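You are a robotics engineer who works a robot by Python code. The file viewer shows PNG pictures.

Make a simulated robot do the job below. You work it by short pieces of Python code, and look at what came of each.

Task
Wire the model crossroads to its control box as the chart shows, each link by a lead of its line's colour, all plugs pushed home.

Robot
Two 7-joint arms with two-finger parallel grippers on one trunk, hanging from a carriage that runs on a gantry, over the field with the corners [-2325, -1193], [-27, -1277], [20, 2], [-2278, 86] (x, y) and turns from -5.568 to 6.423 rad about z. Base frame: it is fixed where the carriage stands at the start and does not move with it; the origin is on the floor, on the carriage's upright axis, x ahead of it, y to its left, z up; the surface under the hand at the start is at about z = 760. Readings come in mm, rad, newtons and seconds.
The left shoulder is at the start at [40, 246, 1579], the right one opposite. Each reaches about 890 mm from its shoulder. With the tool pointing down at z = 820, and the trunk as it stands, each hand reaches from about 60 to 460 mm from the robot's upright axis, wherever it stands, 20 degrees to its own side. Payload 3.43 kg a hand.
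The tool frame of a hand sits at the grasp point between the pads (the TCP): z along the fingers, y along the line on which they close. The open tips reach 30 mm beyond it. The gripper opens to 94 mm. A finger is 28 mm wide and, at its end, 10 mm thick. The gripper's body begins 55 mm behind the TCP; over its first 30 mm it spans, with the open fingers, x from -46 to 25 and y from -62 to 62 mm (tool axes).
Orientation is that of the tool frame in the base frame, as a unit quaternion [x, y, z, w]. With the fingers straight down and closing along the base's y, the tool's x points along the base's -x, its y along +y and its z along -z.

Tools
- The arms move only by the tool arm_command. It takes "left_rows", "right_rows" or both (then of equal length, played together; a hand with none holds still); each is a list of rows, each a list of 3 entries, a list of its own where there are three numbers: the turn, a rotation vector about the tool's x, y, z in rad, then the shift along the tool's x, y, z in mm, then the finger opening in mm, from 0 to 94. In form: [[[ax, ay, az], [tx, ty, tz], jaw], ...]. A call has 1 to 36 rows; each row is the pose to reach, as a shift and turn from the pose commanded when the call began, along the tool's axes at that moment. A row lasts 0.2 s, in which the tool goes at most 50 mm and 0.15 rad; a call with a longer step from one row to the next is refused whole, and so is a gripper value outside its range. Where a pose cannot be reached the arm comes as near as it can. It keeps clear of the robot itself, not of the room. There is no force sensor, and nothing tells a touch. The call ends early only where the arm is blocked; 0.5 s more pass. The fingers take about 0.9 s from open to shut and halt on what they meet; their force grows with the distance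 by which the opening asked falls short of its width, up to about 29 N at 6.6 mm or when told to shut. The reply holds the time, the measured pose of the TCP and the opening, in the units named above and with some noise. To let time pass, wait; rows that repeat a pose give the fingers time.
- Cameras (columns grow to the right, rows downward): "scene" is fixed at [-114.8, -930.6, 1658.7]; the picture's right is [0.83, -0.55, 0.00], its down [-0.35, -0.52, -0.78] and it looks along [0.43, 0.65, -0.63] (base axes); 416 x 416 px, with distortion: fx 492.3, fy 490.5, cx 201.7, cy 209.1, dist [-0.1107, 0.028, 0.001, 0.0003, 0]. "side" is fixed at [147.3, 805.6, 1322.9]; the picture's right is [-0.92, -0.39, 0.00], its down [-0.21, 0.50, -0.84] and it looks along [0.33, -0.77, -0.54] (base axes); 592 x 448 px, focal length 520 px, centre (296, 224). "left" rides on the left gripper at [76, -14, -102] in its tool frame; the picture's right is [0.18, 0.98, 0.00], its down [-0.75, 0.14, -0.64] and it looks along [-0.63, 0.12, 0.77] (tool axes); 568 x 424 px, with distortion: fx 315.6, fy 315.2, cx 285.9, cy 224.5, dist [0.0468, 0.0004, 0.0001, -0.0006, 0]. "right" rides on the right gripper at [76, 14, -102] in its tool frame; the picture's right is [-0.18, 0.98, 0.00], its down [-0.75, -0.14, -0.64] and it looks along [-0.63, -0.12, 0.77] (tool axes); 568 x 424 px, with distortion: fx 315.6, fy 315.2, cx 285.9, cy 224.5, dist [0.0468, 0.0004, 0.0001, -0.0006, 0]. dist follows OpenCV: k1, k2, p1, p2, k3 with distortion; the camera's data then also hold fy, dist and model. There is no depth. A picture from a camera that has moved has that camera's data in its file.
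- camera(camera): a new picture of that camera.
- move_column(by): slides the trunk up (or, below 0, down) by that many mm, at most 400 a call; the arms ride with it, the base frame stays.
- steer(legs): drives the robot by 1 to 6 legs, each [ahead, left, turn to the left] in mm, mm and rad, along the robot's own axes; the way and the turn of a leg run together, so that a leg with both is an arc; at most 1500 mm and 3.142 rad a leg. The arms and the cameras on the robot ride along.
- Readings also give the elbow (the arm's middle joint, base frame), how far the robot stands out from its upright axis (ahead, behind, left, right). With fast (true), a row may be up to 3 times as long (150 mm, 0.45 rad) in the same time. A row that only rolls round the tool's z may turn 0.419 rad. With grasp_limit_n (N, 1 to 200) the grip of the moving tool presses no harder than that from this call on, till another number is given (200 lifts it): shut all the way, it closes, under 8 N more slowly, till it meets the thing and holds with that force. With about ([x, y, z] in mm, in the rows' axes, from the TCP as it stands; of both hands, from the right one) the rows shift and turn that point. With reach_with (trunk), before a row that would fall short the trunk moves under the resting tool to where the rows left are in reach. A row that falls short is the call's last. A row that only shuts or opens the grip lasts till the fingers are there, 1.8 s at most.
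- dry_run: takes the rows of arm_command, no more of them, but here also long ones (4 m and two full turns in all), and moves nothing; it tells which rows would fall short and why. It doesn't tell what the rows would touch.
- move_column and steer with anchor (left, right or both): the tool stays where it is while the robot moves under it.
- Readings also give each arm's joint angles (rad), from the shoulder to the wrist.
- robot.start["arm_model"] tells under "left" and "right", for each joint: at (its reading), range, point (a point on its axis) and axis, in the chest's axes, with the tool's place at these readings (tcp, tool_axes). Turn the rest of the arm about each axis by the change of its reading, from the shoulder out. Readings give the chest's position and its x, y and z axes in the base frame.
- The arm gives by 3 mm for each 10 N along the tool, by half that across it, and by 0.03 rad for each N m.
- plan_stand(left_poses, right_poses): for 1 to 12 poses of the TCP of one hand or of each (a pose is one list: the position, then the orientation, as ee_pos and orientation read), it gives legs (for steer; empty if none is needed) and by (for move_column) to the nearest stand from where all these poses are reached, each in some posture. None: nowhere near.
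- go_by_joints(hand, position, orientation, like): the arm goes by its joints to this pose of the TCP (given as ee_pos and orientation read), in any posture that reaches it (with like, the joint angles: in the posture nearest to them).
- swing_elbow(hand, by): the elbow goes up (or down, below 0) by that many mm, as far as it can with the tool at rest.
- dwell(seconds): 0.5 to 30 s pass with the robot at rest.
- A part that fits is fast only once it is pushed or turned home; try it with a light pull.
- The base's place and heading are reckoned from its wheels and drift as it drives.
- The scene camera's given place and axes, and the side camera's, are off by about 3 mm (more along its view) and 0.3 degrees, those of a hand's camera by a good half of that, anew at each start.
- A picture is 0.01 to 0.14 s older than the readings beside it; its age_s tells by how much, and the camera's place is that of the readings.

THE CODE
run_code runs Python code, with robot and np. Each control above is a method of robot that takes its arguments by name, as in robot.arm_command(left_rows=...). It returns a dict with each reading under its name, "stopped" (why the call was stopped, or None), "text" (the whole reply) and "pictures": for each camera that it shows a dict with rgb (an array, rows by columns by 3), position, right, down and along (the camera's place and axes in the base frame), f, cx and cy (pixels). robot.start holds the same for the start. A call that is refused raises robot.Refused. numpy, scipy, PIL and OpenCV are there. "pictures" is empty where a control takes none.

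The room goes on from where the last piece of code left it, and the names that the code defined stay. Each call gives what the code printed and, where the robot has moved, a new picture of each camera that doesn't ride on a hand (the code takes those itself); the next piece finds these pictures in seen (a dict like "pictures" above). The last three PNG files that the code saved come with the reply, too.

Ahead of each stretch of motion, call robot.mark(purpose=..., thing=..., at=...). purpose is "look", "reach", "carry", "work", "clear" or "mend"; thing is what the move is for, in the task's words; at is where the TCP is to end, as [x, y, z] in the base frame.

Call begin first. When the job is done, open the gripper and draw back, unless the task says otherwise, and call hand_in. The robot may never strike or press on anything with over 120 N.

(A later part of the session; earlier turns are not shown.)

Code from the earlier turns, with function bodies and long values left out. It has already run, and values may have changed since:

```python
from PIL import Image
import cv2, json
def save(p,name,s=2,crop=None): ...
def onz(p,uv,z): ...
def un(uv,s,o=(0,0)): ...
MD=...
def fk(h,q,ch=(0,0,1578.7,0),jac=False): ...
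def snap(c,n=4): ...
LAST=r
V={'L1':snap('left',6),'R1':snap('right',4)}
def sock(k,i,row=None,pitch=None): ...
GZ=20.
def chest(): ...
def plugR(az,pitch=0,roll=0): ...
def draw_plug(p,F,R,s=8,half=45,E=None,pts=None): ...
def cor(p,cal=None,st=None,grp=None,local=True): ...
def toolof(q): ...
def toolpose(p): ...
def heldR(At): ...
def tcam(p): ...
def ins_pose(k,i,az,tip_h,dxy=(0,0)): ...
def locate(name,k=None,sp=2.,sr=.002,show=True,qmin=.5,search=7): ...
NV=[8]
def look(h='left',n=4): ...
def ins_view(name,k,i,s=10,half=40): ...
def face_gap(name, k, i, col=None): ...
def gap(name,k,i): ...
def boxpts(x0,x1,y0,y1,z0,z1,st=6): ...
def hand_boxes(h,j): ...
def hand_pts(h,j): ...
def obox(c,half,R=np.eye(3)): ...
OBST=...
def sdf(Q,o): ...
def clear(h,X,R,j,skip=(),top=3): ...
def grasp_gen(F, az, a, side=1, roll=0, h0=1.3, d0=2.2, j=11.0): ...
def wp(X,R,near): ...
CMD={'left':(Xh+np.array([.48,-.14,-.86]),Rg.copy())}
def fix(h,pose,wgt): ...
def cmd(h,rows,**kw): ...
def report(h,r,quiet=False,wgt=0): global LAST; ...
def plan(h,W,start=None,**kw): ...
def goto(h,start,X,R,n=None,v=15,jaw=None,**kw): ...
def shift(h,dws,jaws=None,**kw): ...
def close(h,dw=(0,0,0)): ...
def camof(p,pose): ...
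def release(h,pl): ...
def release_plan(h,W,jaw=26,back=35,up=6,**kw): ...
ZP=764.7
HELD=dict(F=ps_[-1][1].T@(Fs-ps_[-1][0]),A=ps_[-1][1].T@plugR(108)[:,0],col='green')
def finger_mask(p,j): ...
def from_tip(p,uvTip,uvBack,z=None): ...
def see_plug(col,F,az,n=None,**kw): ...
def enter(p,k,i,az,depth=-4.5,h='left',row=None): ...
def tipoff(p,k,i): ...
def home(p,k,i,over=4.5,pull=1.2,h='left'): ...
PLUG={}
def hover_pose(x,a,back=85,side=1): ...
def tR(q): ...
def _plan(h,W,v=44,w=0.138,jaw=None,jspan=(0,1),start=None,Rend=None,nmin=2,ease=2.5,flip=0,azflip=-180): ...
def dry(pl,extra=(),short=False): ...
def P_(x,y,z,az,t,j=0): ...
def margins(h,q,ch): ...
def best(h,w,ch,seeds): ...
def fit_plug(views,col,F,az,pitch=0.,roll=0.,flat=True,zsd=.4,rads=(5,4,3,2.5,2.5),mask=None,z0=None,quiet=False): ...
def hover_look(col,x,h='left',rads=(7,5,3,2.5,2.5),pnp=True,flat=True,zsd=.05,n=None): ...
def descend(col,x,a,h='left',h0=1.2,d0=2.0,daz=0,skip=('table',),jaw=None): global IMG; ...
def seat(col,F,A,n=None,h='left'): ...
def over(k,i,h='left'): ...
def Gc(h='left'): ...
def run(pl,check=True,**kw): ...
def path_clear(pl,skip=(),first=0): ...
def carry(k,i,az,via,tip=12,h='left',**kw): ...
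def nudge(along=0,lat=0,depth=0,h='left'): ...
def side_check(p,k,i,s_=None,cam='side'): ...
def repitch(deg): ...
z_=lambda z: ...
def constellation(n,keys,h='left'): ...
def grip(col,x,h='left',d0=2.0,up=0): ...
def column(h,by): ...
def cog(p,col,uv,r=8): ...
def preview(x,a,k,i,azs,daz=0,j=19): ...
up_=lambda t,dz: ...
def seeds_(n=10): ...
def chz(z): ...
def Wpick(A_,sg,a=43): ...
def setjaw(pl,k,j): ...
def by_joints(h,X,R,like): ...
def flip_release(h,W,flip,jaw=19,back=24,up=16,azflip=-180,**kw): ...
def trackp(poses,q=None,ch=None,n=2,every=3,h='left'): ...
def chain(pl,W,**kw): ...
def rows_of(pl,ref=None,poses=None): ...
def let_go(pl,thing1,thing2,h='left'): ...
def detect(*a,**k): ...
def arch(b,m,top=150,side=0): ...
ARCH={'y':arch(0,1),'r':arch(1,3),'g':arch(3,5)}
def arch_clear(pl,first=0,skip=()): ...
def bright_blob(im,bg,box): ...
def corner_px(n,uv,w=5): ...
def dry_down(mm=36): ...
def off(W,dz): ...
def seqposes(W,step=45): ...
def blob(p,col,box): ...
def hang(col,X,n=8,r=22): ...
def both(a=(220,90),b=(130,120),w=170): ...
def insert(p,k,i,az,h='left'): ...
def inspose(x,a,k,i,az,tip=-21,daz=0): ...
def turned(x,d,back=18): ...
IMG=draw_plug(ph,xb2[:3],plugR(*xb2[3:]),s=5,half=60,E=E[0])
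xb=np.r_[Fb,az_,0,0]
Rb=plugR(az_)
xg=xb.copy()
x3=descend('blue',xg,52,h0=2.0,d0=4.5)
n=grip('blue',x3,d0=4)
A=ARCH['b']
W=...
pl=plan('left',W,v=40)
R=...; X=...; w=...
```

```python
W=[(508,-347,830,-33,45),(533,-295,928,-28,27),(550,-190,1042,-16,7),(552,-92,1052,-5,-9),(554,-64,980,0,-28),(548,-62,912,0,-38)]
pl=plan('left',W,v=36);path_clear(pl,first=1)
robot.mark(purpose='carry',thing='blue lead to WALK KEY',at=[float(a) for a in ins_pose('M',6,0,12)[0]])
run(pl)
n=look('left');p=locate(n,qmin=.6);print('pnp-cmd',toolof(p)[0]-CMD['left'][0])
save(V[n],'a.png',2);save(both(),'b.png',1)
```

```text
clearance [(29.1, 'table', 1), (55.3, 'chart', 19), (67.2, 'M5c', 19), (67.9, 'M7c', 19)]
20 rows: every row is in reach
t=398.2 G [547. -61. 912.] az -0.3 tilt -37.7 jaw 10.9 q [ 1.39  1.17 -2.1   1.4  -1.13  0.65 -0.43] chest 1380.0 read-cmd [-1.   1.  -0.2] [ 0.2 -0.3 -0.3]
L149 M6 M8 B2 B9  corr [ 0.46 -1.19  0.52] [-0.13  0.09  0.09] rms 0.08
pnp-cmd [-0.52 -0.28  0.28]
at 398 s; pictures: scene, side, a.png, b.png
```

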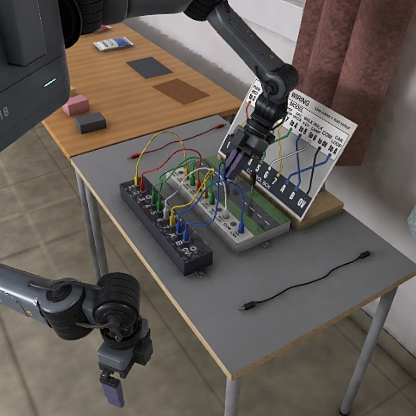

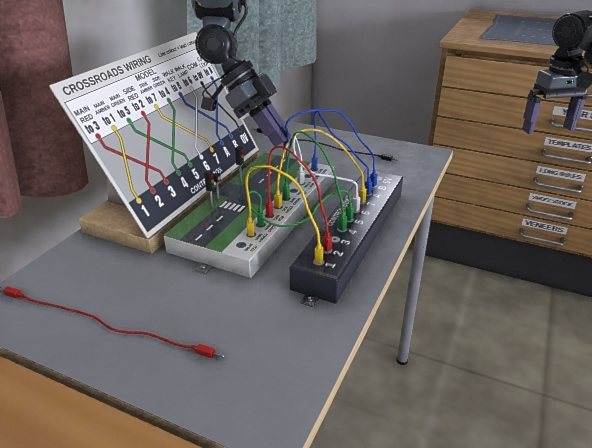

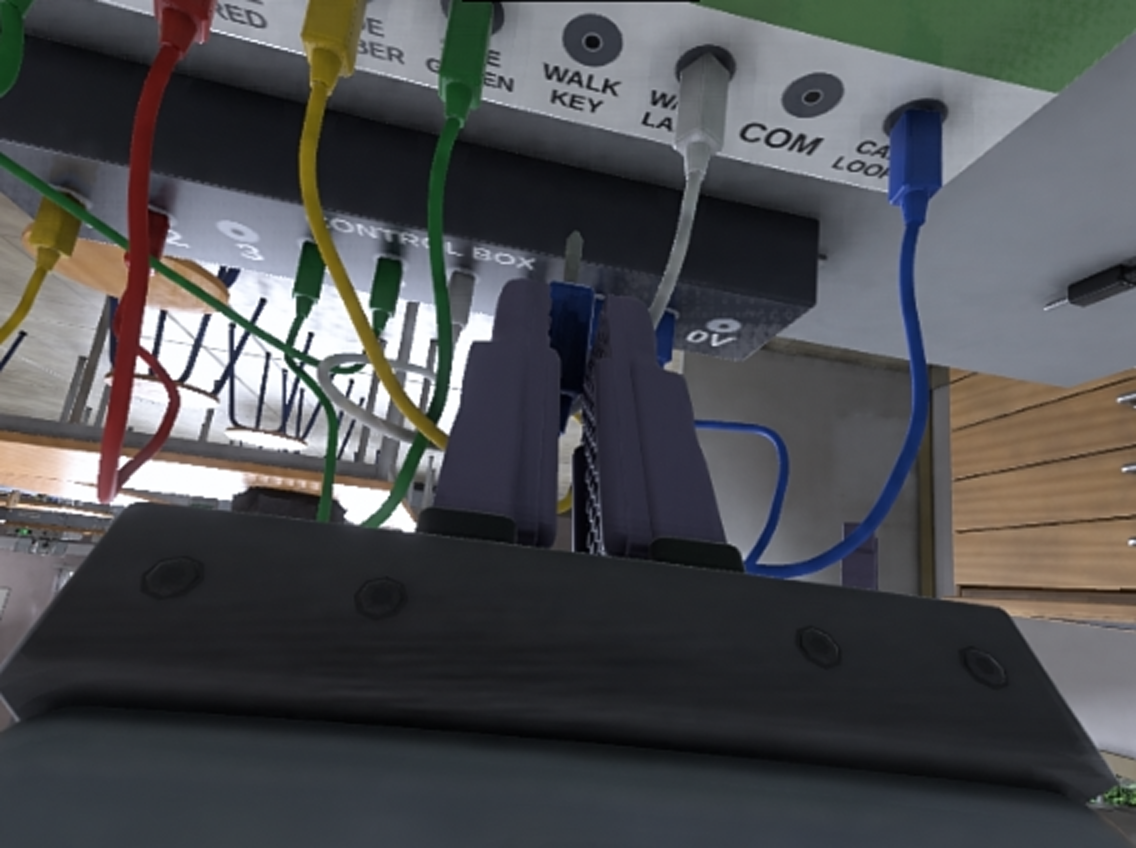

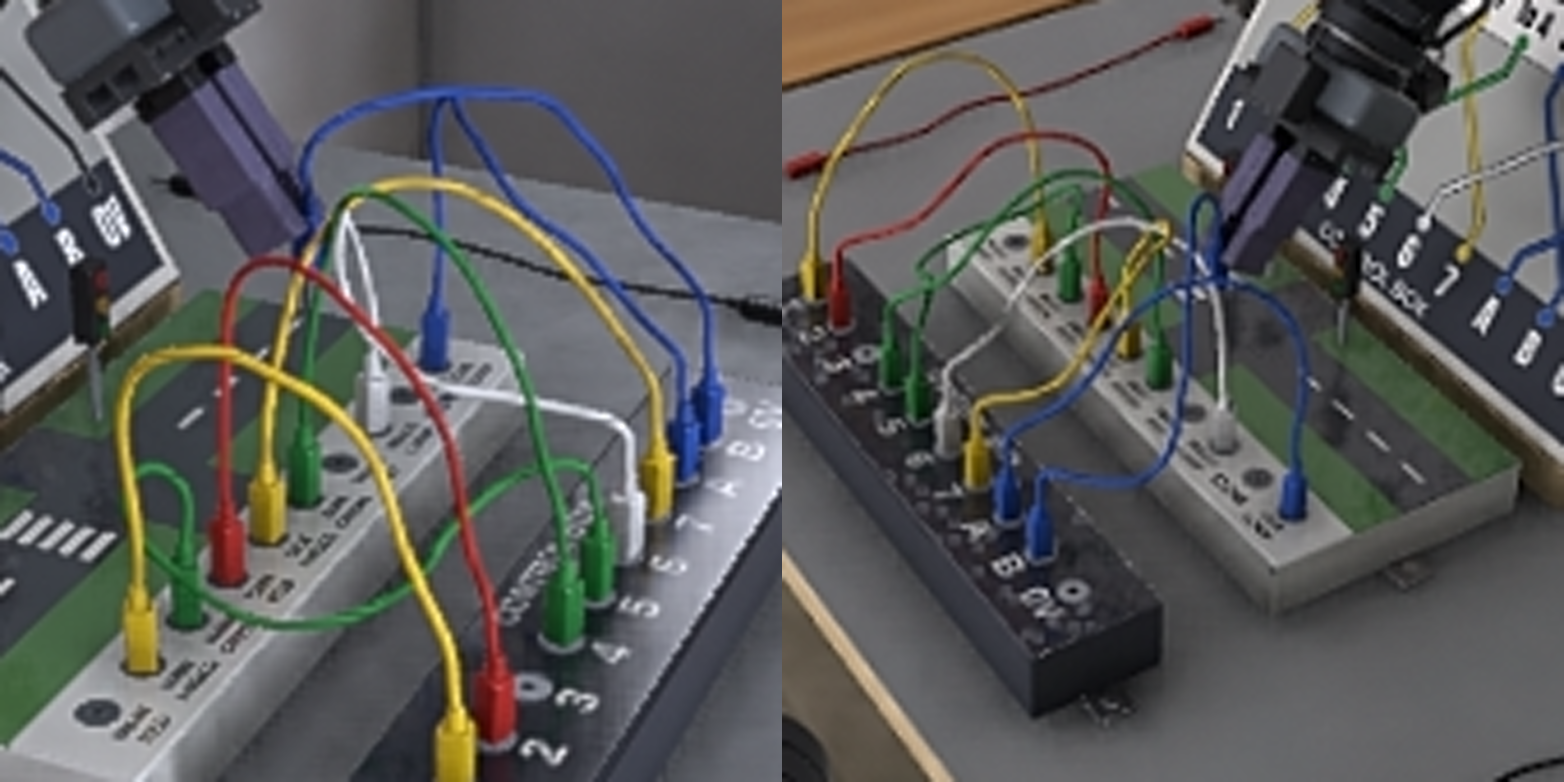

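```python
fix('left',toolof(p),.7)
q=tcam(V[n]);a0=draw_plug(q,HELD['F'],heldR(HELD['A']),s=7,half=45)
n,p=carry('M',6,0,[(539,-61,874,0,-38)],v=26)
a=np.array(Image.open('a.png'));sc=side_check(p,'M',6,cam='scene')
save(np.hstack([a0[:min(a.shape[0],a0.shape[0])],a[:min(a.shape[0],a0.shape[0])]]),'a.png',1);save(sc,'b.png',1)
```

```text
at home [(11.3, 'M7'), (11.6, 'M5'), (13.7, 'M5c')]
clearance [(19.5, 'M5c', 4), (19.8, 'M7c', 4), (20.0, 'M5', 4), (49.1, 'chart', 1)]
5 rows: every row is in reach
t=399.5 G [533. -62. 849.] az 0.0 tilt -38.1 jaw 10.9 q [ 1.22  1.08 -2.08  1.29 -0.98  0.67 -0.41] chest 1380.0 read-cmd [ 0.7 -1.  -1.6] [-0.2  0.1  0. ]
L150 M6 M8  corr [-1.27  0.58  1.13] [ 0.    0.01 -0.  ] rms 0.00
pnp-cmd [-0.65 -0.36 -0.4 ]
tip - socket [-0.74 -0.6  11.57] lean deg [-0.13 -0.17]
mm per zoomed px 0.172
at 400 s; pictures: scene, side, a.png, b.png
```

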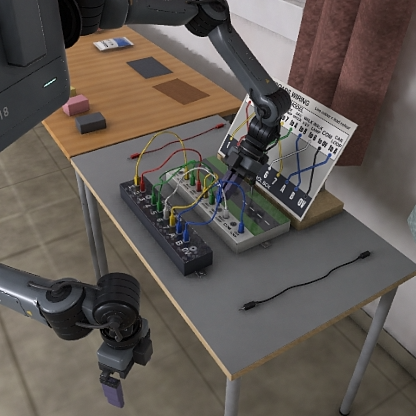

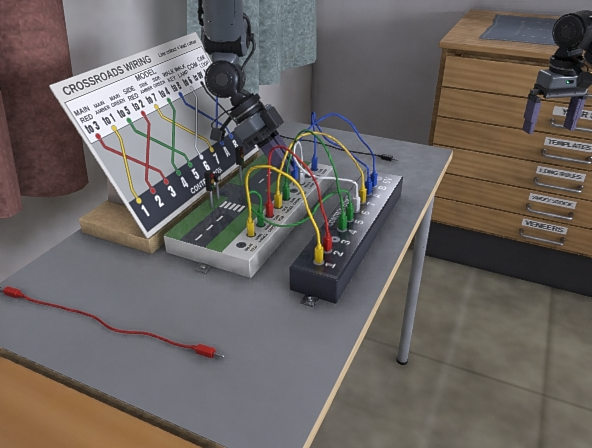

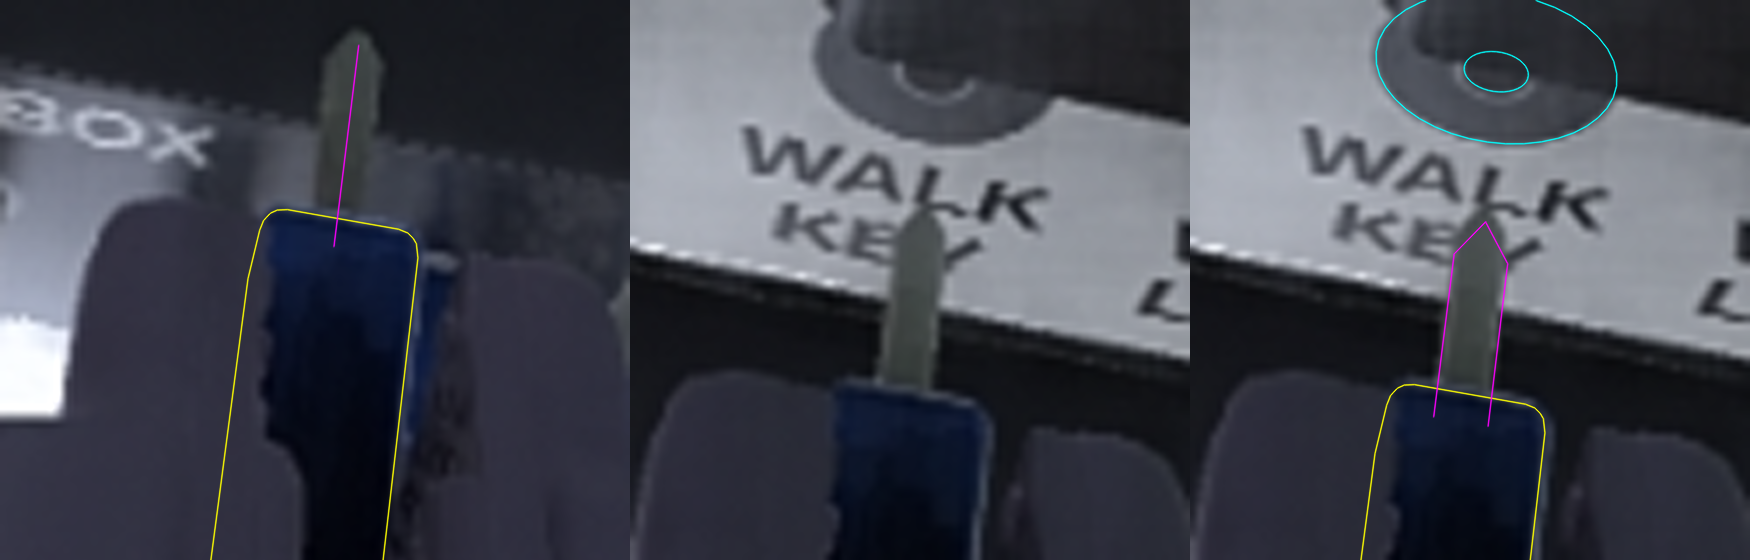

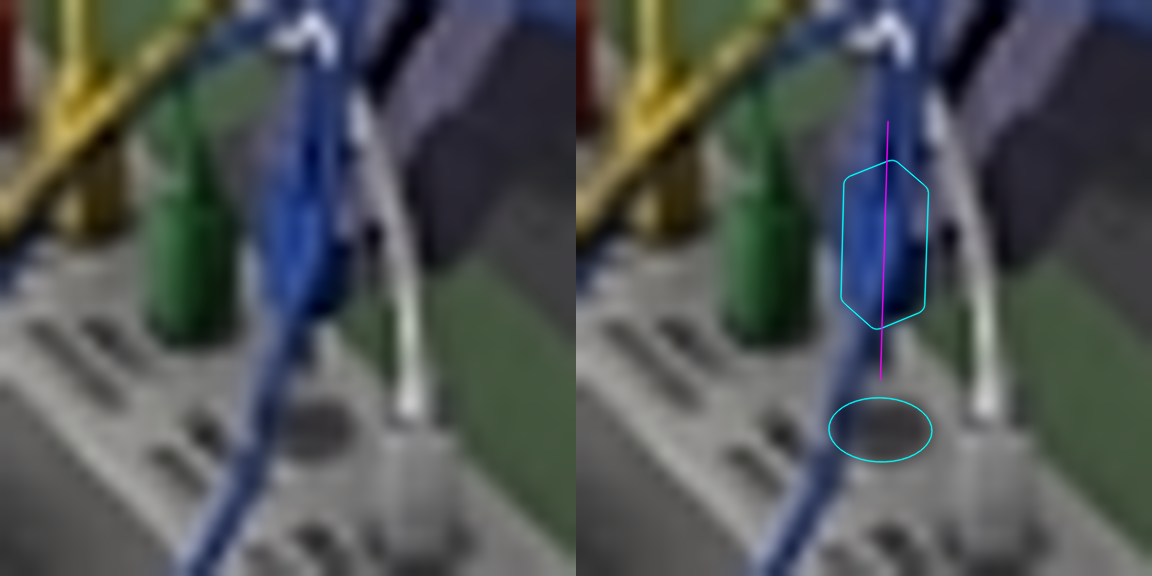

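```python
save(V[n],'a.png',2)
print(p['position'],{k:v for k,v in OBST.items() if 'post' in k or 'light' in k})
for az in (-12,-10,-8,-6,-4,0,4,6,8,10,12):
    X,R,w=ins_pose('M',6,az,-20);c=camof(V[n],(X,R))['position'];s=sock('M',6)
    ly=s[1]+(c[1]-s[1])*(638-s[0])/(c[0]-s[0])
    print(az,c.round(),'sight y at post %.1f'%ly,clear('left',X,R,11,skip=('model',),top=7))
save(both(a=(190,110),b=(190,120),w=120),'b.png',1.4)
```

```text
[666.1  -48.55 899.52] {'post1': (array([639.,  60., 837.]), array([ 8.,  8., 39.]), array([[1., 0., 0.],
       [0., 1., 0.],
       [0., 0., 1.]])), 'post2': (array([645.,  27., 827.]), array([ 7.,  7., 28.]), array([[1., 0., 0.],
       [0., 1., 0.],
       [0., 0., 1.]])), 'post3': (array([638., -58., 837.]), array([ 8.,  8., 39.]), array([[1., 0., 0.],
       [0., 1., 0.],
       [0., 0., 1.]]))}
-12 [666. -79. 868.] sight y at post -75.7 [(10.3, 'post3'), (12.2, 'M7c'), (13.6, 'M7'), (15.1, 'M5'), (18.9, 'M5c'), (22.2, 'chart'), (43.5, 'table')]
-10 [667. -74. 868.] sight y at post -71.6 [(11.6, 'post3'), (12.9, 'M7c'), (14.0, 'M7'), (15.1, 'M5'), (18.8, 'M5c'), (21.5, 'chart'), (43.5, 'table')]
-8 [667. -69. 868.] sight y at post -67.4 [(12.5, 'post3'), (13.5, 'M7c'), (14.3, 'M7'), (15.2, 'M5'), (18.1, 'M5c'), (21.0, 'chart'), (43.5, 'table')]
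-6 [667. -64. 868.] sight y at post -63.2 [(13.1, 'post3'), (14.2, 'M7c'), (14.6, 'M7'), (15.3, 'M5'), (17.4, 'M5c'), (20.7, 'chart'), (43.5, 'table')]
-4 [667. -59. 868.] sight y at post -59.1 [(13.9, 'post3'), (14.9, 'M7'), (15.0, 'M7c'), (15.3, 'M5'), (16.6, 'M5c'), (20.6, 'chart'), (43.5, 'table')]
0 [667. -48. 868.] sight y at post -50.7 [(14.3, 'post3'), (15.1, 'M5c'), (15.3, 'M7'), (15.6, 'M5'), (16.5, 'M7c'), (20.9, 'chart'), (43.5, 'table')]
4 [665. -38. 868.] sight y at post -42.3 [(13.7, 'M5c'), (14.1, 'post3'), (14.9, 'M5'), (15.1, 'M7'), (18.0, 'M7c'), (21.9, 'chart'), (42.6, 'post2')]
6 [664. -33. 868.] sight y at post -38.0 [(13.1, 'M5c'), (13.8, 'post3'), (14.6, 'M5'), (15.0, 'M7'), (18.4, 'M7c'), (22.7, 'chart'), (38.9, 'post2')]
8 [663. -28. 868.] sight y at post -33.7 [(12.5, 'M5c'), (13.5, 'post3'), (14.2, 'M5'), (14.9, 'M7'), (18.5, 'M7c'), (23.7, 'chart'), (33.7, 'post2')]
10 [662. -23. 868.] sight y at post -29.3 [(11.9, 'M5c'), (12.3, 'post3'), (13.8, 'M5'), (14.9, 'M7'), (18.6, 'M7c'), (24.9, 'chart'), (28.5, 'post2')]
12 [661. -18. 868.] sight y at post -24.8 [(11.4, 'M5c'), (12.0, 'post3'), (12.9, 'M5'), (14.8, 'M7'), (18.6, 'M7c'), (23.3, 'post2'), (26.2, 'chart')]
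at 400 s; pictures: a.png, b.png
```

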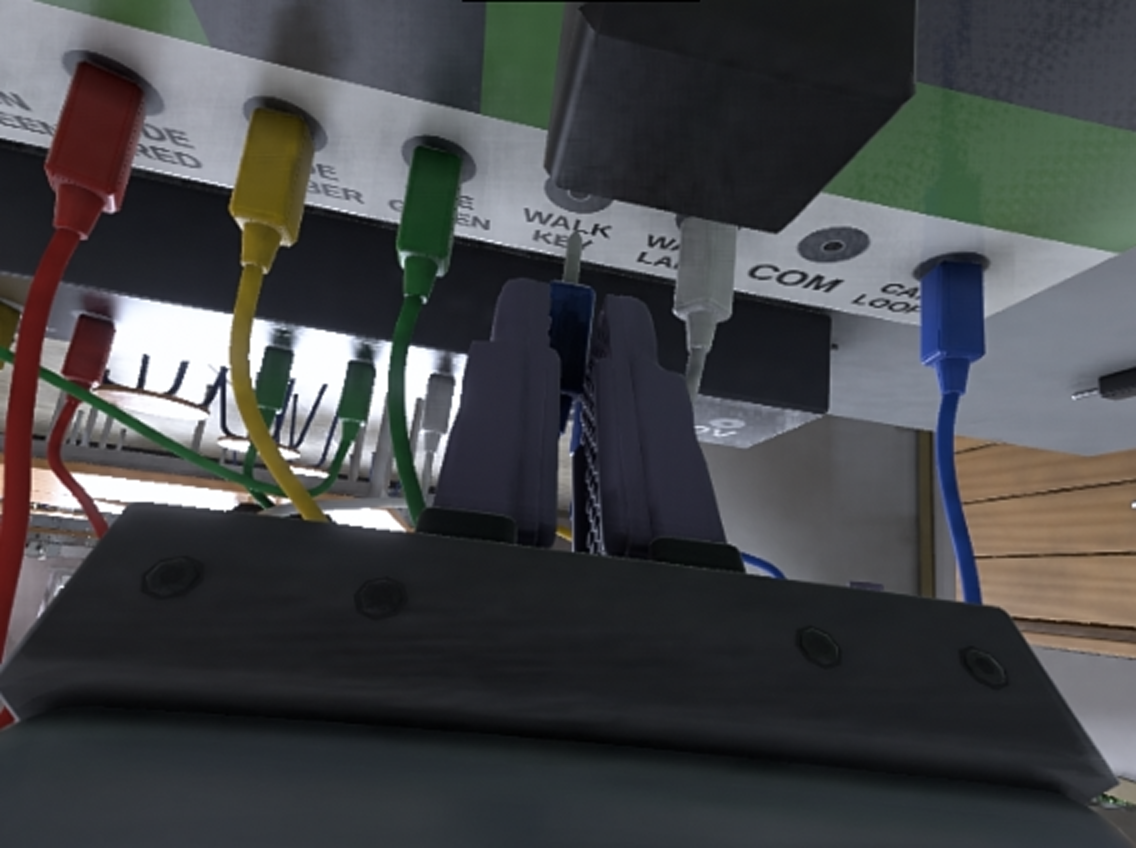

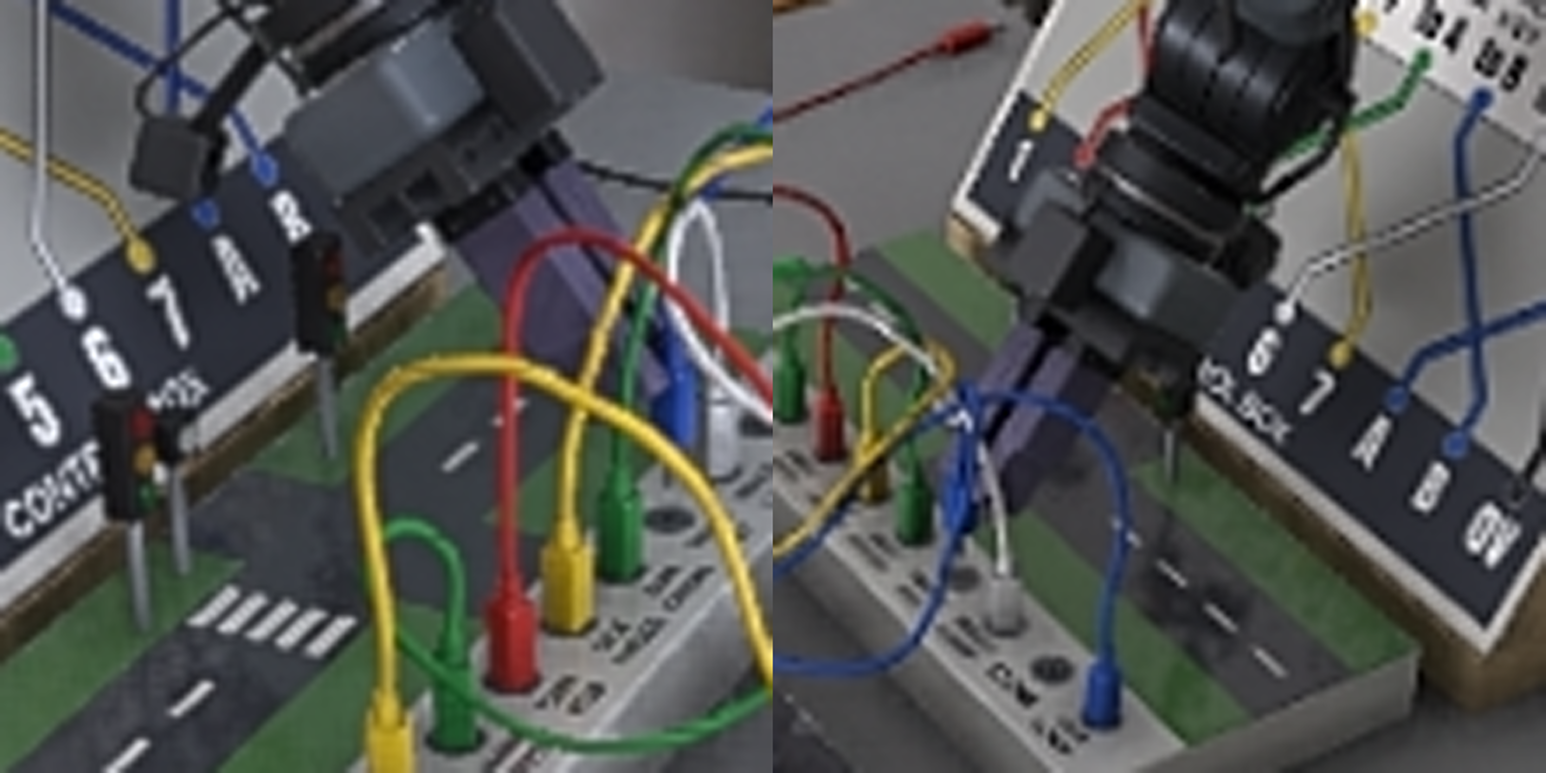

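```python
print(onz(p,un([(548,175),(777,230),(913,92),(592,40)],2),875).round(1))
nudge(along=.5,lat=.15,depth=-.6)
assert dry_down()
n,p=enter(p,'M',6,4)
a=np.array(Image.open('a.png'));save(V[n],'b.png',2)
```

```text
[[631.3 -49.5 875. ]
 [630.2 -64.9 875. ]
 [642.3 -65.6 875. ]
 [641.4 -50.4 875. ]]
8 rows: every row is in reach
t=401.2 G [533. -61. 835.] az 4.0 tilt -38.1 jaw 10.9 q [ 1.16  1.08 -2.05  1.27 -0.92  0.68 -0.35] chest 1380.0 read-cmd [ 0.5 -0.8 -0.1] [-0.1  0.1  0. ]
L151 M6  corr [-0.51  0.46  0.75] [ 0.  0. -0.] rms 0.00
tip - socket [ 0.21 -0.22 -3.69] lean deg [-0.07 -0.08]
at 401 s; pictures: scene, side, a.png, b.png
```

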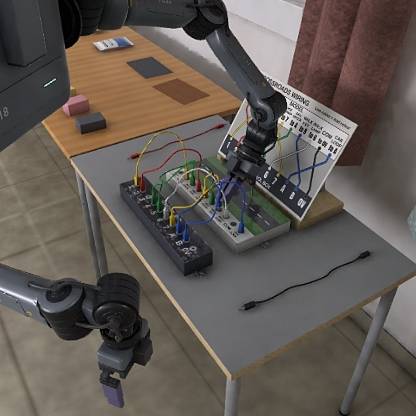

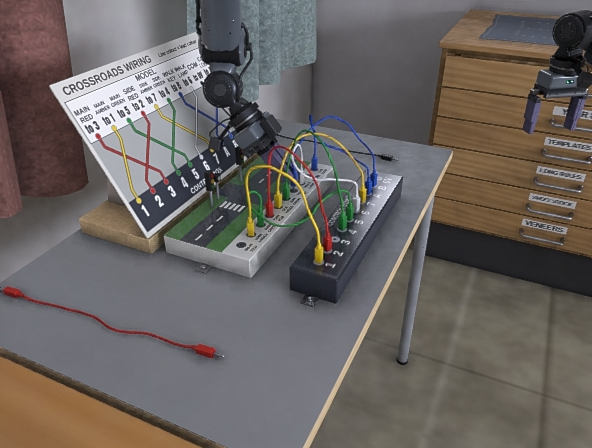

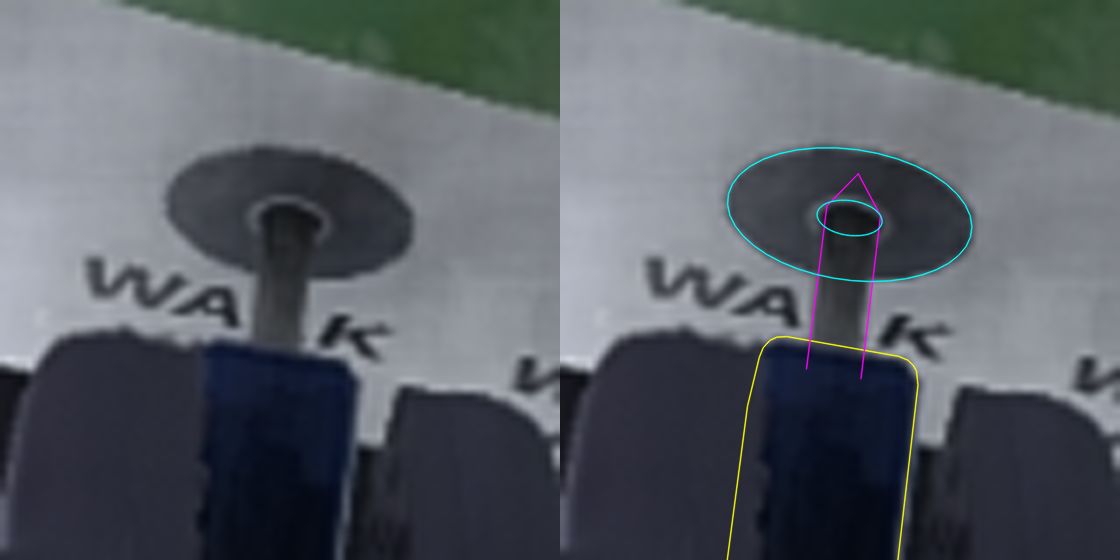

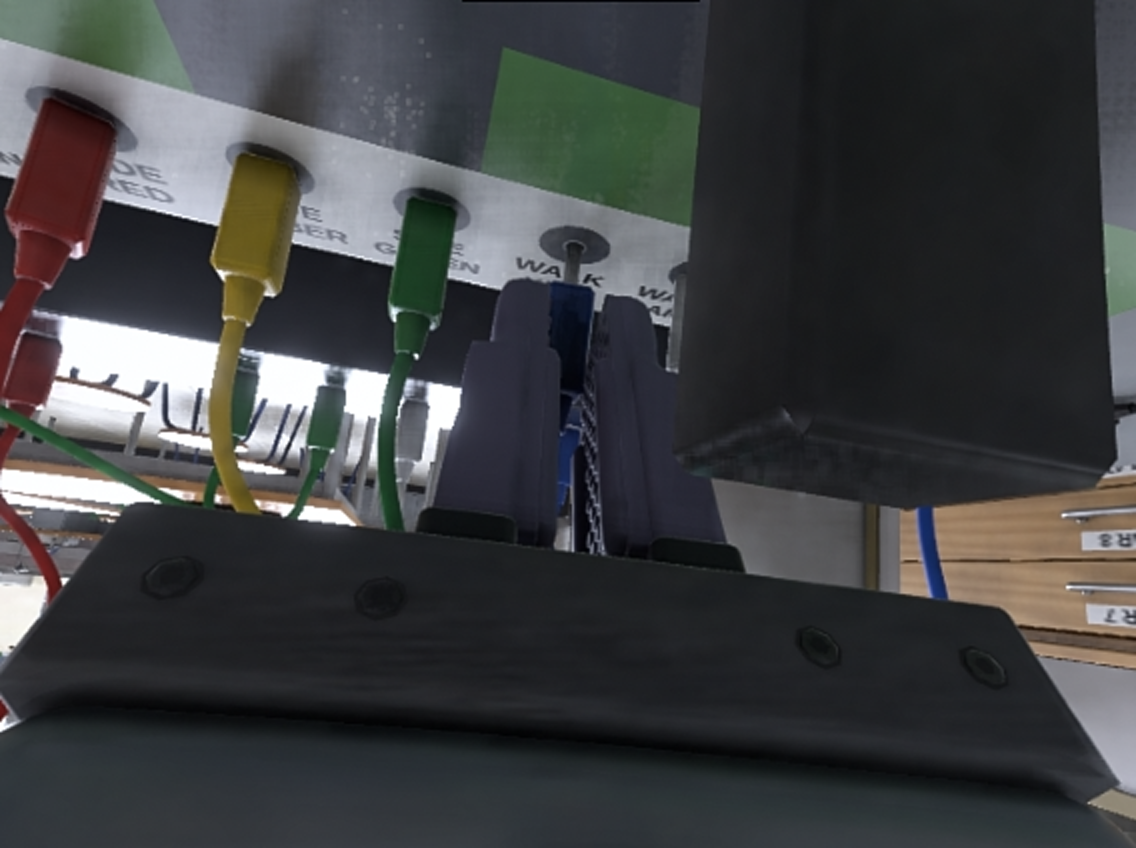

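```python
nudge(along=-.4)
n,p=home(p,'M',6,over=5.4,pull=.3)
```

```text
t=402.4 G [534. -61. 821.] az 4.1 tilt -38.8 jaw 10.9 q [ 1.12  1.04 -2.06  1.2  -0.9   0.71 -0.36] chest 1380.2 read-cmd [ 1.9 -0.3  3.2] [0.1 0.9 0.1]
no sockets
tip - socket [  1.57  -0.24 -17.39] lean deg [-0.83  0.19]
profile -1.5:18,22,35 -1.2:7,11,25 -0.9:3,8,22 -0.6:4,8,23 -0.3:5,9,24 0.0:5,10,25 0.3:6,10,25 0.6:6,11,26 0.9:6,11,26 1.2:7,11,26 1.5:7,11,26 1.8:7,12,27
t=403.1 G [534. -60. 823.] az 4.0 tilt -38.2 jaw 10.9 q [ 1.13  1.05 -2.05  1.22 -0.9   0.69 -0.36] chest 1379.8 read-cmd [1.7 0.4 0.3] [0.2 0.3 0. ]
no sockets
tip - socket [  1.98   0.54 -16.09] lean deg [-0.22  0.24]
profile -1.5:15,19,29 -1.2:18,21,32 -0.9:25,29,40 -0.6:29,33,45 -0.3:20,23,36 0.0:8,11,25 0.3:3,8,21 0.6:3,8,22 0.9:5,9,24 1.2:5,10,25 1.5:6,11,25 1.8:6,11,26
rose under the pull 1.30
at 403 s; pictures: scene, side, a.png
```

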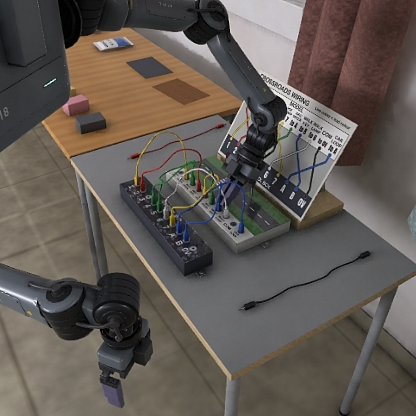

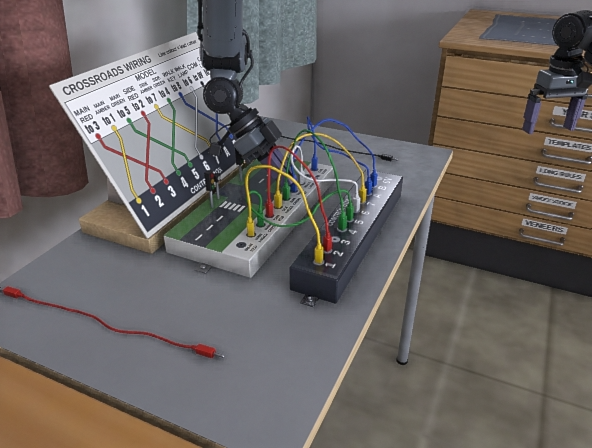

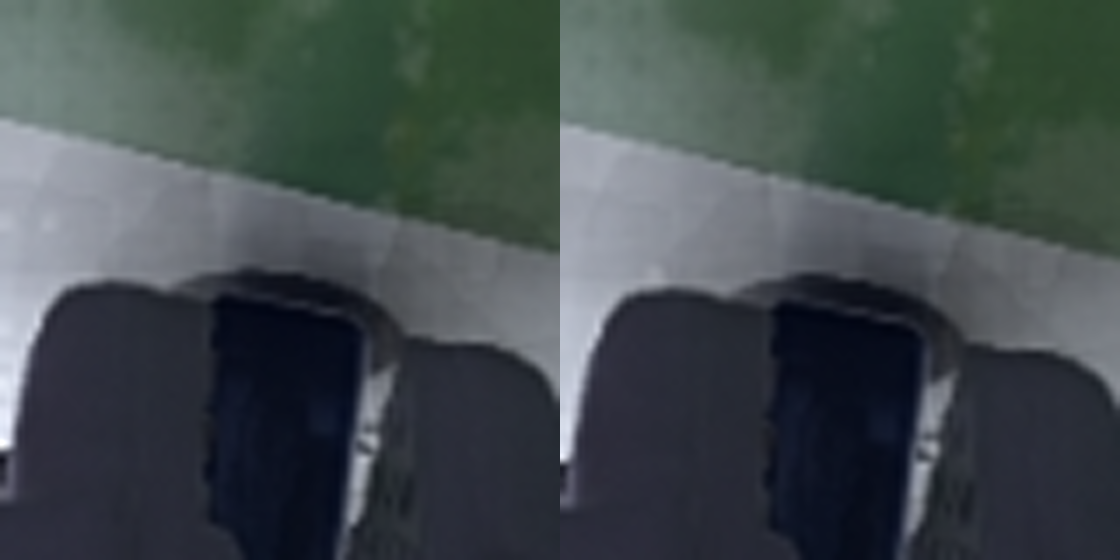

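```python
im=V[n]['rgb'][60:200,90:340];save((255*(im/255.)**.6).astype(np.uint8),'a.png',6)
s1=snap('scene',8);s2=snap('side',8);c1,c2=cor(s1),cor(s2)
for k in('Rblackn','Rblackf'):
    x_,E=fit_plug([c1,c2] if k=='Rblackn' else [c1],'black',PLUG[k][:3].copy(),PLUG[k][3],zsd=.05,rads=(3,2.5,2,2))
    globals()['x_'+k]=x_
save(np.hstack([draw_plug(c1,x_[:3],plugR(*x_[3:]),s=12,half=22) for x_ in(x_Rblackn,x_Rblackf)]),'b.png',1)
save(s1,'c.png',5,crop=(200,220,400,340))
```

```text
black F [ 383.41 -359.41  764.7 ] az/pitch/roll [171.98  -0.    -0.  ] bias -0.08 rms 0.31 [16, 16]
black F [ 770.95 -396.08  764.71] az/pitch/roll [-4.46  0.    0.  ] bias 0.03 rms 0.06 [12]
at 403 s; pictures: a.png, b.png, c.png
```

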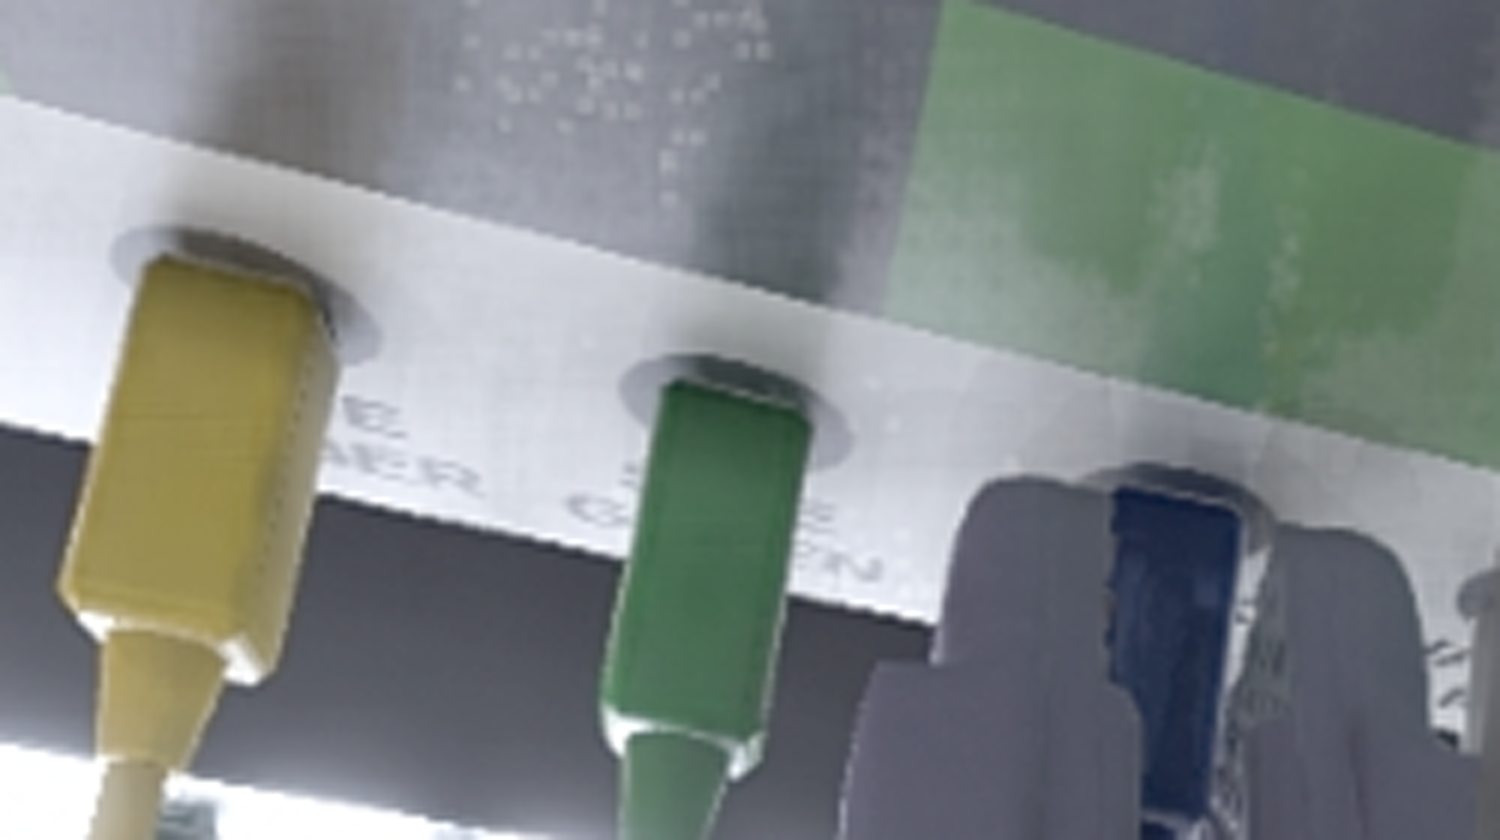

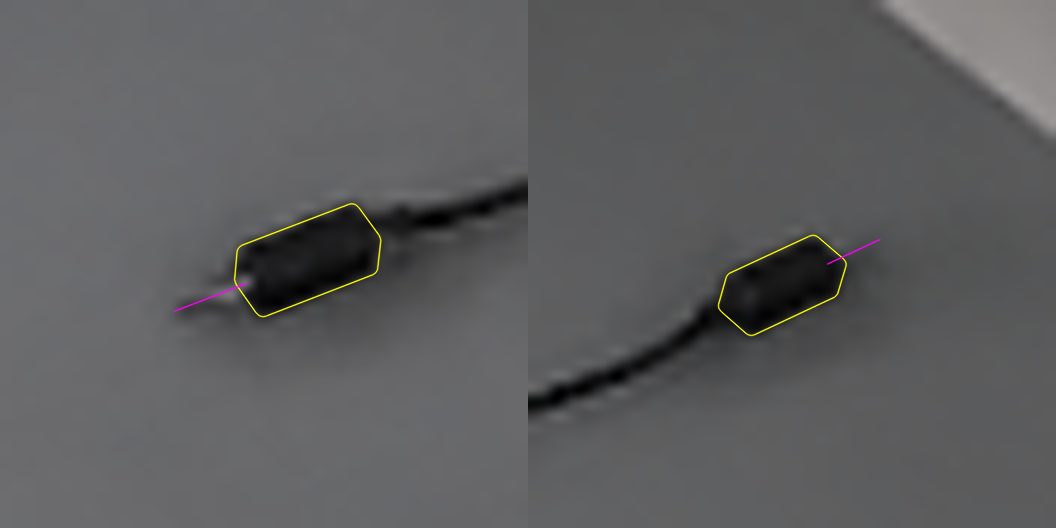

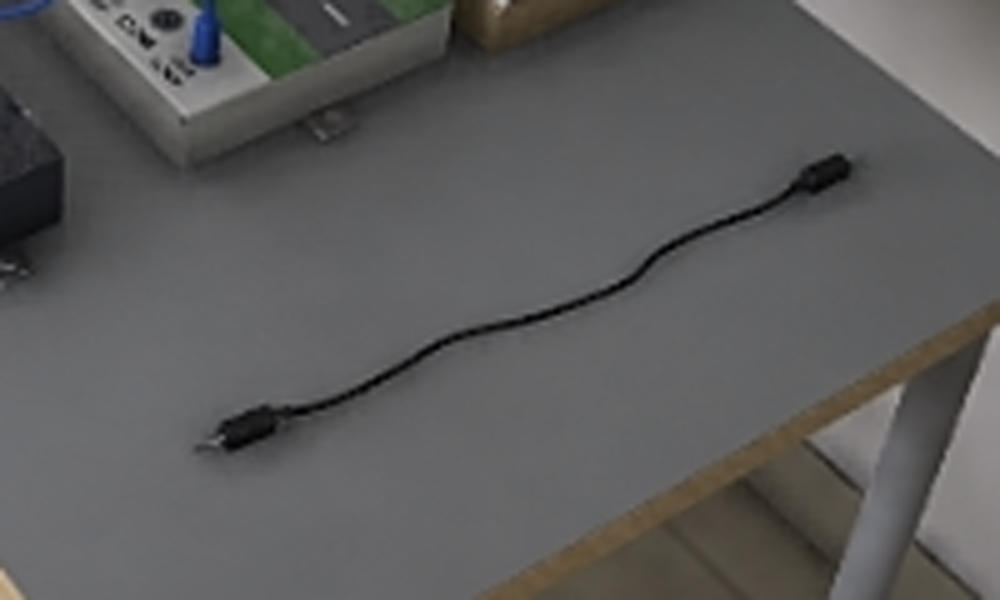

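```python
PLUG['Rblackf']=np.r_[771.2,-396.1,ZP,-4.8,0,0];PLUG['Rblackn']=np.r_[383.4,-359.8,ZP,174,0,0]
ch=chest();print(ch)
rng=np.random.default_rng(0)
seeds=[np.array(s) for s in([.54,.4,-2.23,1.28,.32,-1.38,2.47],[1.13,1.05,-2.05,1.22,-.9,.69,-.36],[1.14,.32,-2.37,1.32,-.42,-1.1,-.21],[1.2,1.1,-2.,1.3,-.5,1.2,2.4],[1.2,1.1,-2.,1.3,-.5,1.2,-2.4],[1.2,1.1,-2.,1.3,1.5,-1.2,1.],[1.2,1.1,-2.,1.3,-2,1.2,2.4])]
for a_ in(45,38):
  Xg,Rg=grasp_gen(PLUG['Rblackn'][:3],174,a_);w=wp(Xg,Rg,174)
  for z in(1200,1280,1360,1440,1520):
    m,q=best('left',w,chz(z),seeds);print(a_,z,'%.2f'%m,q,margins('left',q,chz(z)).argmin())
```

```text
(12.1, -40.9, 1379.8, np.float64(-0.9705897357946403))
45 1200 0.19 [ 1.57  0.41 -2.37  1.19 -0.56  1.04 -2.8 ] 2
45 1280 0.23 [ 1.21  0.17 -2.07  0.5  -1.23  1.03  2.77] 6
45 1360 0.30 [ 0.73 -0.05  0.62  0.33 -0.44 -1.66  1.02] 3
45 1440 -82.62 [ 0.93  0.08 -2.53  0.27 -0.01  1.29 -2.56] 2
45 1520 -186.99 [ 0.92 -0.11 -2.41  0.04 -0.52  1.31  3.  ] 6
38 1200 0.20 [ 1.61  0.43 -2.34  1.28 -0.64  0.88 -2.81] 6
38 1280 0.17 [ 1.43  0.33 -2.39  1.06 -0.54  0.9  -2.83] 6
38 1360 0.24 [ 0.82 -0.16  0.5   0.3   0.92 -1.52 -0.17] 1
38 1440 -51.24 [ 0.77 -0.07 -2.57  0.03 -0.16  1.38 -2.67] 2
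38 1520 -219.01 [ 1.05 -0.07  2.57  0.72  0.9   0.6  -1.72] 2
at 403 s; pictures: none, as the robot has not moved
```

```python
print(MD['left']['rng'].T)
xn=PLUG['Rblackn'].copy();xn[3]=-186
qp=np.array([1.57,.41,-2.37,1.19,-.56,1.04,-2.8])
for a_ in(48,44,40):
  Xg,Rg=grasp_gen(xn[:3],xn[3],a_);w=wp(Xg,Rg,-186)
  for z in(1170,1200,1230,1260,1290):
    m,q=best('left',w,chz(z),[qp]);print('pick',a_,z,'%.2f'%m,q,margins('left',q,chz(z)).argmin(),fk('left',q,chz(z))[2][3].round())
for az in(-100,-120,-140,-160):
  X,R,w=inspose(xn,44,'B',9,az)
  for z in(1230,1290,1350,1420,1500):
    m,q=best('left',w,chz(z),[qp,np.array([1.2,1.1,-2.,1.3,-1.5,1.0,-1.5]),np.array([1.2,.5,-2.3,1.3,-2.,1.0,-1.])]);print('ins',az,z,'%.2f'%m,q,margins('left',q,chz(z)).argmin())
```

```text
[[-1.15 -0.4  -2.57  0.03 -1.47 -2.01 -3.  ]
 [ 2.97  2.57  2.57  2.51  1.47  2.01  3.  ]]
pick 48 1170 0.16 [ 1.63  0.43 -2.4   1.23 -0.49  1.11 -2.73] 2 [ 518. -127. 1167.]
pick 48 1200 0.15 [ 1.56  0.4  -2.41  1.15 -0.46  1.11 -2.74] 2 [ 512. -135. 1174.]
pick 48 1230 0.14 [ 1.49  0.36 -2.42  1.07 -0.43  1.12 -2.75] 2 [ 503. -142. 1180.]
pick 48 1260 0.13 [ 1.41  0.32 -2.43  0.96 -0.4   1.14 -2.76] 2 [ 491. -149. 1185.]
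pick 48 1290 0.12 [ 1.33  0.27 -2.45  0.84 -0.36  1.18 -2.77] 2 [ 476. -155. 1186.]
pick 44 1170 0.21 [ 1.65  0.44 -2.36  1.27 -0.6   1.02 -2.78] 2 [ 520. -125. 1172.]
pick 44 1200 0.19 [ 1.58  0.41 -2.37  1.2  -0.56  1.02 -2.8 ] 2 [ 514. -133. 1181.]
pick 44 1230 0.18 [ 1.51  0.38 -2.38  1.12 -0.53  1.02 -2.81] 2 [ 506. -140. 1188.]
pick 44 1260 0.12 [ 1.45  0.33 -2.44  1.04 -0.42  1.05 -2.76] 2 [ 495. -148. 1198.]
pick 44 1290 0.11 [ 1.37  0.29 -2.45  0.93 -0.38  1.07 -2.76] 2 [ 482. -154. 1201.]
pick 40 1170 0.20 [ 1.68  0.45 -2.36  1.32 -0.61  0.93 -2.77] 2 [ 521. -123. 1182.]
pick 40 1200 0.19 [ 1.61  0.42 -2.37  1.26 -0.58  0.93 -2.78] 2 [ 515. -131. 1191.]
pick 40 1230 0.18 [ 1.54  0.39 -2.38  1.18 -0.55  0.93 -2.8 ] 2 [ 508. -139. 1198.]
pick 40 1260 0.17 [ 1.47  0.35 -2.4   1.09 -0.52  0.94 -2.81] 2 [ 499. -146. 1205.]
pick 40 1290 0.16 [ 1.4   0.31 -2.41  0.99 -0.49  0.96 -2.82] 2 [ 487. -153. 1210.]
ins -100 1230 0.11 [ 1.7   0.05 -2.45  1.69 -1.32  0.58 -0.96] 2
ins -100 1290 0.10 [ 1.53  0.03 -2.47  1.52 -1.33  0.51 -1.01] 2
ins -100 1350 0.09 [ 1.34  0.01 -2.44  1.28 -1.38  0.42 -1.12] 4
ins -100 1420 0.06 [ 1.11 -0.08 -2.45  0.89 -1.41  0.37 -1.3 ] 4
ins -100 1500 -32.76 [ 0.86 -0.2  -2.57  0.43 -1.32  0.42 -1.46] 2
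ins -120 1230 0.09 [ 1.73 -0.08 -2.48  1.8  -1.31  0.44 -1.05] 2
ins -120 1290 0.09 [ 1.53 -0.07 -2.48  1.62 -1.37  0.33 -1.12] 2
ins -120 1350 0.07 [ 1.35 -0.09 -2.49  1.4  -1.39  0.25 -1.2 ] 4
ins -120 1420 0.01 [ 1.1  -0.11 -2.43  1.03 -1.46  0.1  -1.39] 4
ins -120 1500 -8.23 [ 0.79 -0.27 -2.57  0.41 -1.39  0.17 -1.67] 2
ins -140 1230 0.08 [ 1.71 -0.16 -2.45  1.92 -1.39  0.23 -1.13] 4
ins -140 1290 0.06 [ 1.53 -0.17 -2.51  1.75 -1.39  0.14 -1.18] 2
ins -140 1350 0.02 [ 1.34 -0.15 -2.51  1.53 -1.44  0.02 -1.27] 4
ins -140 1420 0.00 [ 1.11 -0.14 -2.48  1.2  -1.47 -0.11 -1.43] 4
ins -140 1500 0.00 [ 0.74 -0.15 -2.13  0.58 -1.47 -0.54 -1.87] 4
ins -160 1230 0.08 [ 1.72 -0.27 -2.49  2.08 -1.38  0.03 -1.16] 2
ins -160 1290 0.01 [ 1.5  -0.23 -2.53  1.89 -1.46 -0.1  -1.22] 4
ins -160 1350 -1.04 [ 1.32 -0.21 -2.57  1.68 -1.47 -0.2  -1.31] 2
ins -160 1420 0.00 [ 1.1  -0.18 -2.57  1.37 -1.47 -0.33 -1.47] 2
ins -160 1500 0.00 [ 0.76 -0.07 -2.22  0.88 -1.47 -0.75 -1.88] 4
at 403 s; pictures: none, as the robot has not moved
```

```python
import linecache
print(descend.__code__.co_filename, sock.__code__.co_filename)
ks=[k for k in linecache.cache if not k.startswith('/usr') and 'site-packages' not in k];print(len(ks),ks[-3:])
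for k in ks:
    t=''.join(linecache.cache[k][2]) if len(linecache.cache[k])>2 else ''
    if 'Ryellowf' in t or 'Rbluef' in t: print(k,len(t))
```

```text
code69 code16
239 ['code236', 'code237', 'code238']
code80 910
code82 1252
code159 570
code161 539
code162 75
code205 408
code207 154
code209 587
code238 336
at 403 s; pictures: none, as the robot has not moved
```

```python
xk=PLUG['Rblackf'].copy();zc0=LAST['chest position'][2]
Xg,Rg=grasp_gen(xk[:3],xk[3],46);wg=wp(Xg,Rg,0);Xh,Rh=hover_pose(xk,38,back=65);wh=wp(Xh,Rh,0);print(np.round(wh),clear('left',Xg,Rg,24,skip=('table',)),clear('left',Xh,Rh,24))
for D in (100,130):
    W=[(572,-105,925,0,-28),(612,-245,985,-8,5),(wh[0]-28,wh[1]+22,wh[2]+D+6,-6,32),(wh[0],wh[1],wh[2]+D,*wh[3:])]
    pl=release_plan('left',W,jaw=19,back=20,up=28,Rend=Rh);setjaw(pl,8,24);path_clear(pl,skip=('M6','model'));arch_clear(pl)
    p2=chain(pl,off([wg],D),v=26);dry(p2);w_,qg=trackp(p2['poses'],n=1,every=0);print('  pick margin %.2f'%w_,qg)
    for zk in (1520,1560):
        W3=off([(690,-392,1128,-6,43,-6),(590,-365,1128,-26,42,-95),(499,-319,1086,-42,43,-180),(463,-252,1024,-28,44,-180),(393,-200,945,-23,44,-180),(357,-160,850,-18,44,-180),(357,-160,815,-18,44,-180)],zc0-zk)
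        p3=chain(p2,W3);w_,q_=trackp(p3['poses'][len(p2['poses']):],q=qg,n=1,every=0);print(zk,'margin %.2f'%w_,q_,end=' ');dry(p3)
```

```text
[ 712. -391.  840.   -5.   38.] [(110.9, 'chart'), (113.7, 'stand'), (127.2, 'model')] [(64.5, 'table'), (125.2, 'chart'), (147.0, 'stand')]
clearance [(10.8, 'M5', 0), (11.9, 'M7', 0), (13.9, 'M5c', 0), (24.1, 'M7c', 1)]
arches {'y': (139, 0), 'r': (77, 0), 'g': (18, 0), 'w': (18, 0), 'y2': (46, 0), 'b': (70, 3)}
20 rows: every row is in reach
  pick margin 0.32 [ 1.12  0.33 -1.71  0.54 -0.65 -0.69 -0.59]
1520 margin 0.31 [ 0.5   0.42 -2.1   1.32  0.6  -1.37  2.08] 53 rows: every row is in reach
1560 margin 0.40 [ 0.28  0.34 -1.85  1.05  0.77 -1.16  1.81] 52 rows: every row is in reach
clearance [(10.8, 'M5', 0), (11.9, 'M7', 0), (13.9, 'M5c', 0), (24.1, 'M7c', 1)]
arches {'y': (139, 0), 'r': (77, 0), 'g': (18, 0), 'w': (18, 0), 'y2': (46, 0), 'b': (70, 3)}
20 rows: every row is in reach
  pick margin 0.32 [ 1.18  0.41 -1.7   0.69 -0.74 -0.75 -0.53]
1520 margin 0.28 [ 0.51  0.42 -2.11  1.32  0.57 -1.38  2.12] 53 rows: every row is in reach
1560 margin 0.40 [ 0.29  0.34 -1.87  1.05  0.75 -1.17  1.83] 52 rows: every row is in reach
at 403 s; pictures: scene, side
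```

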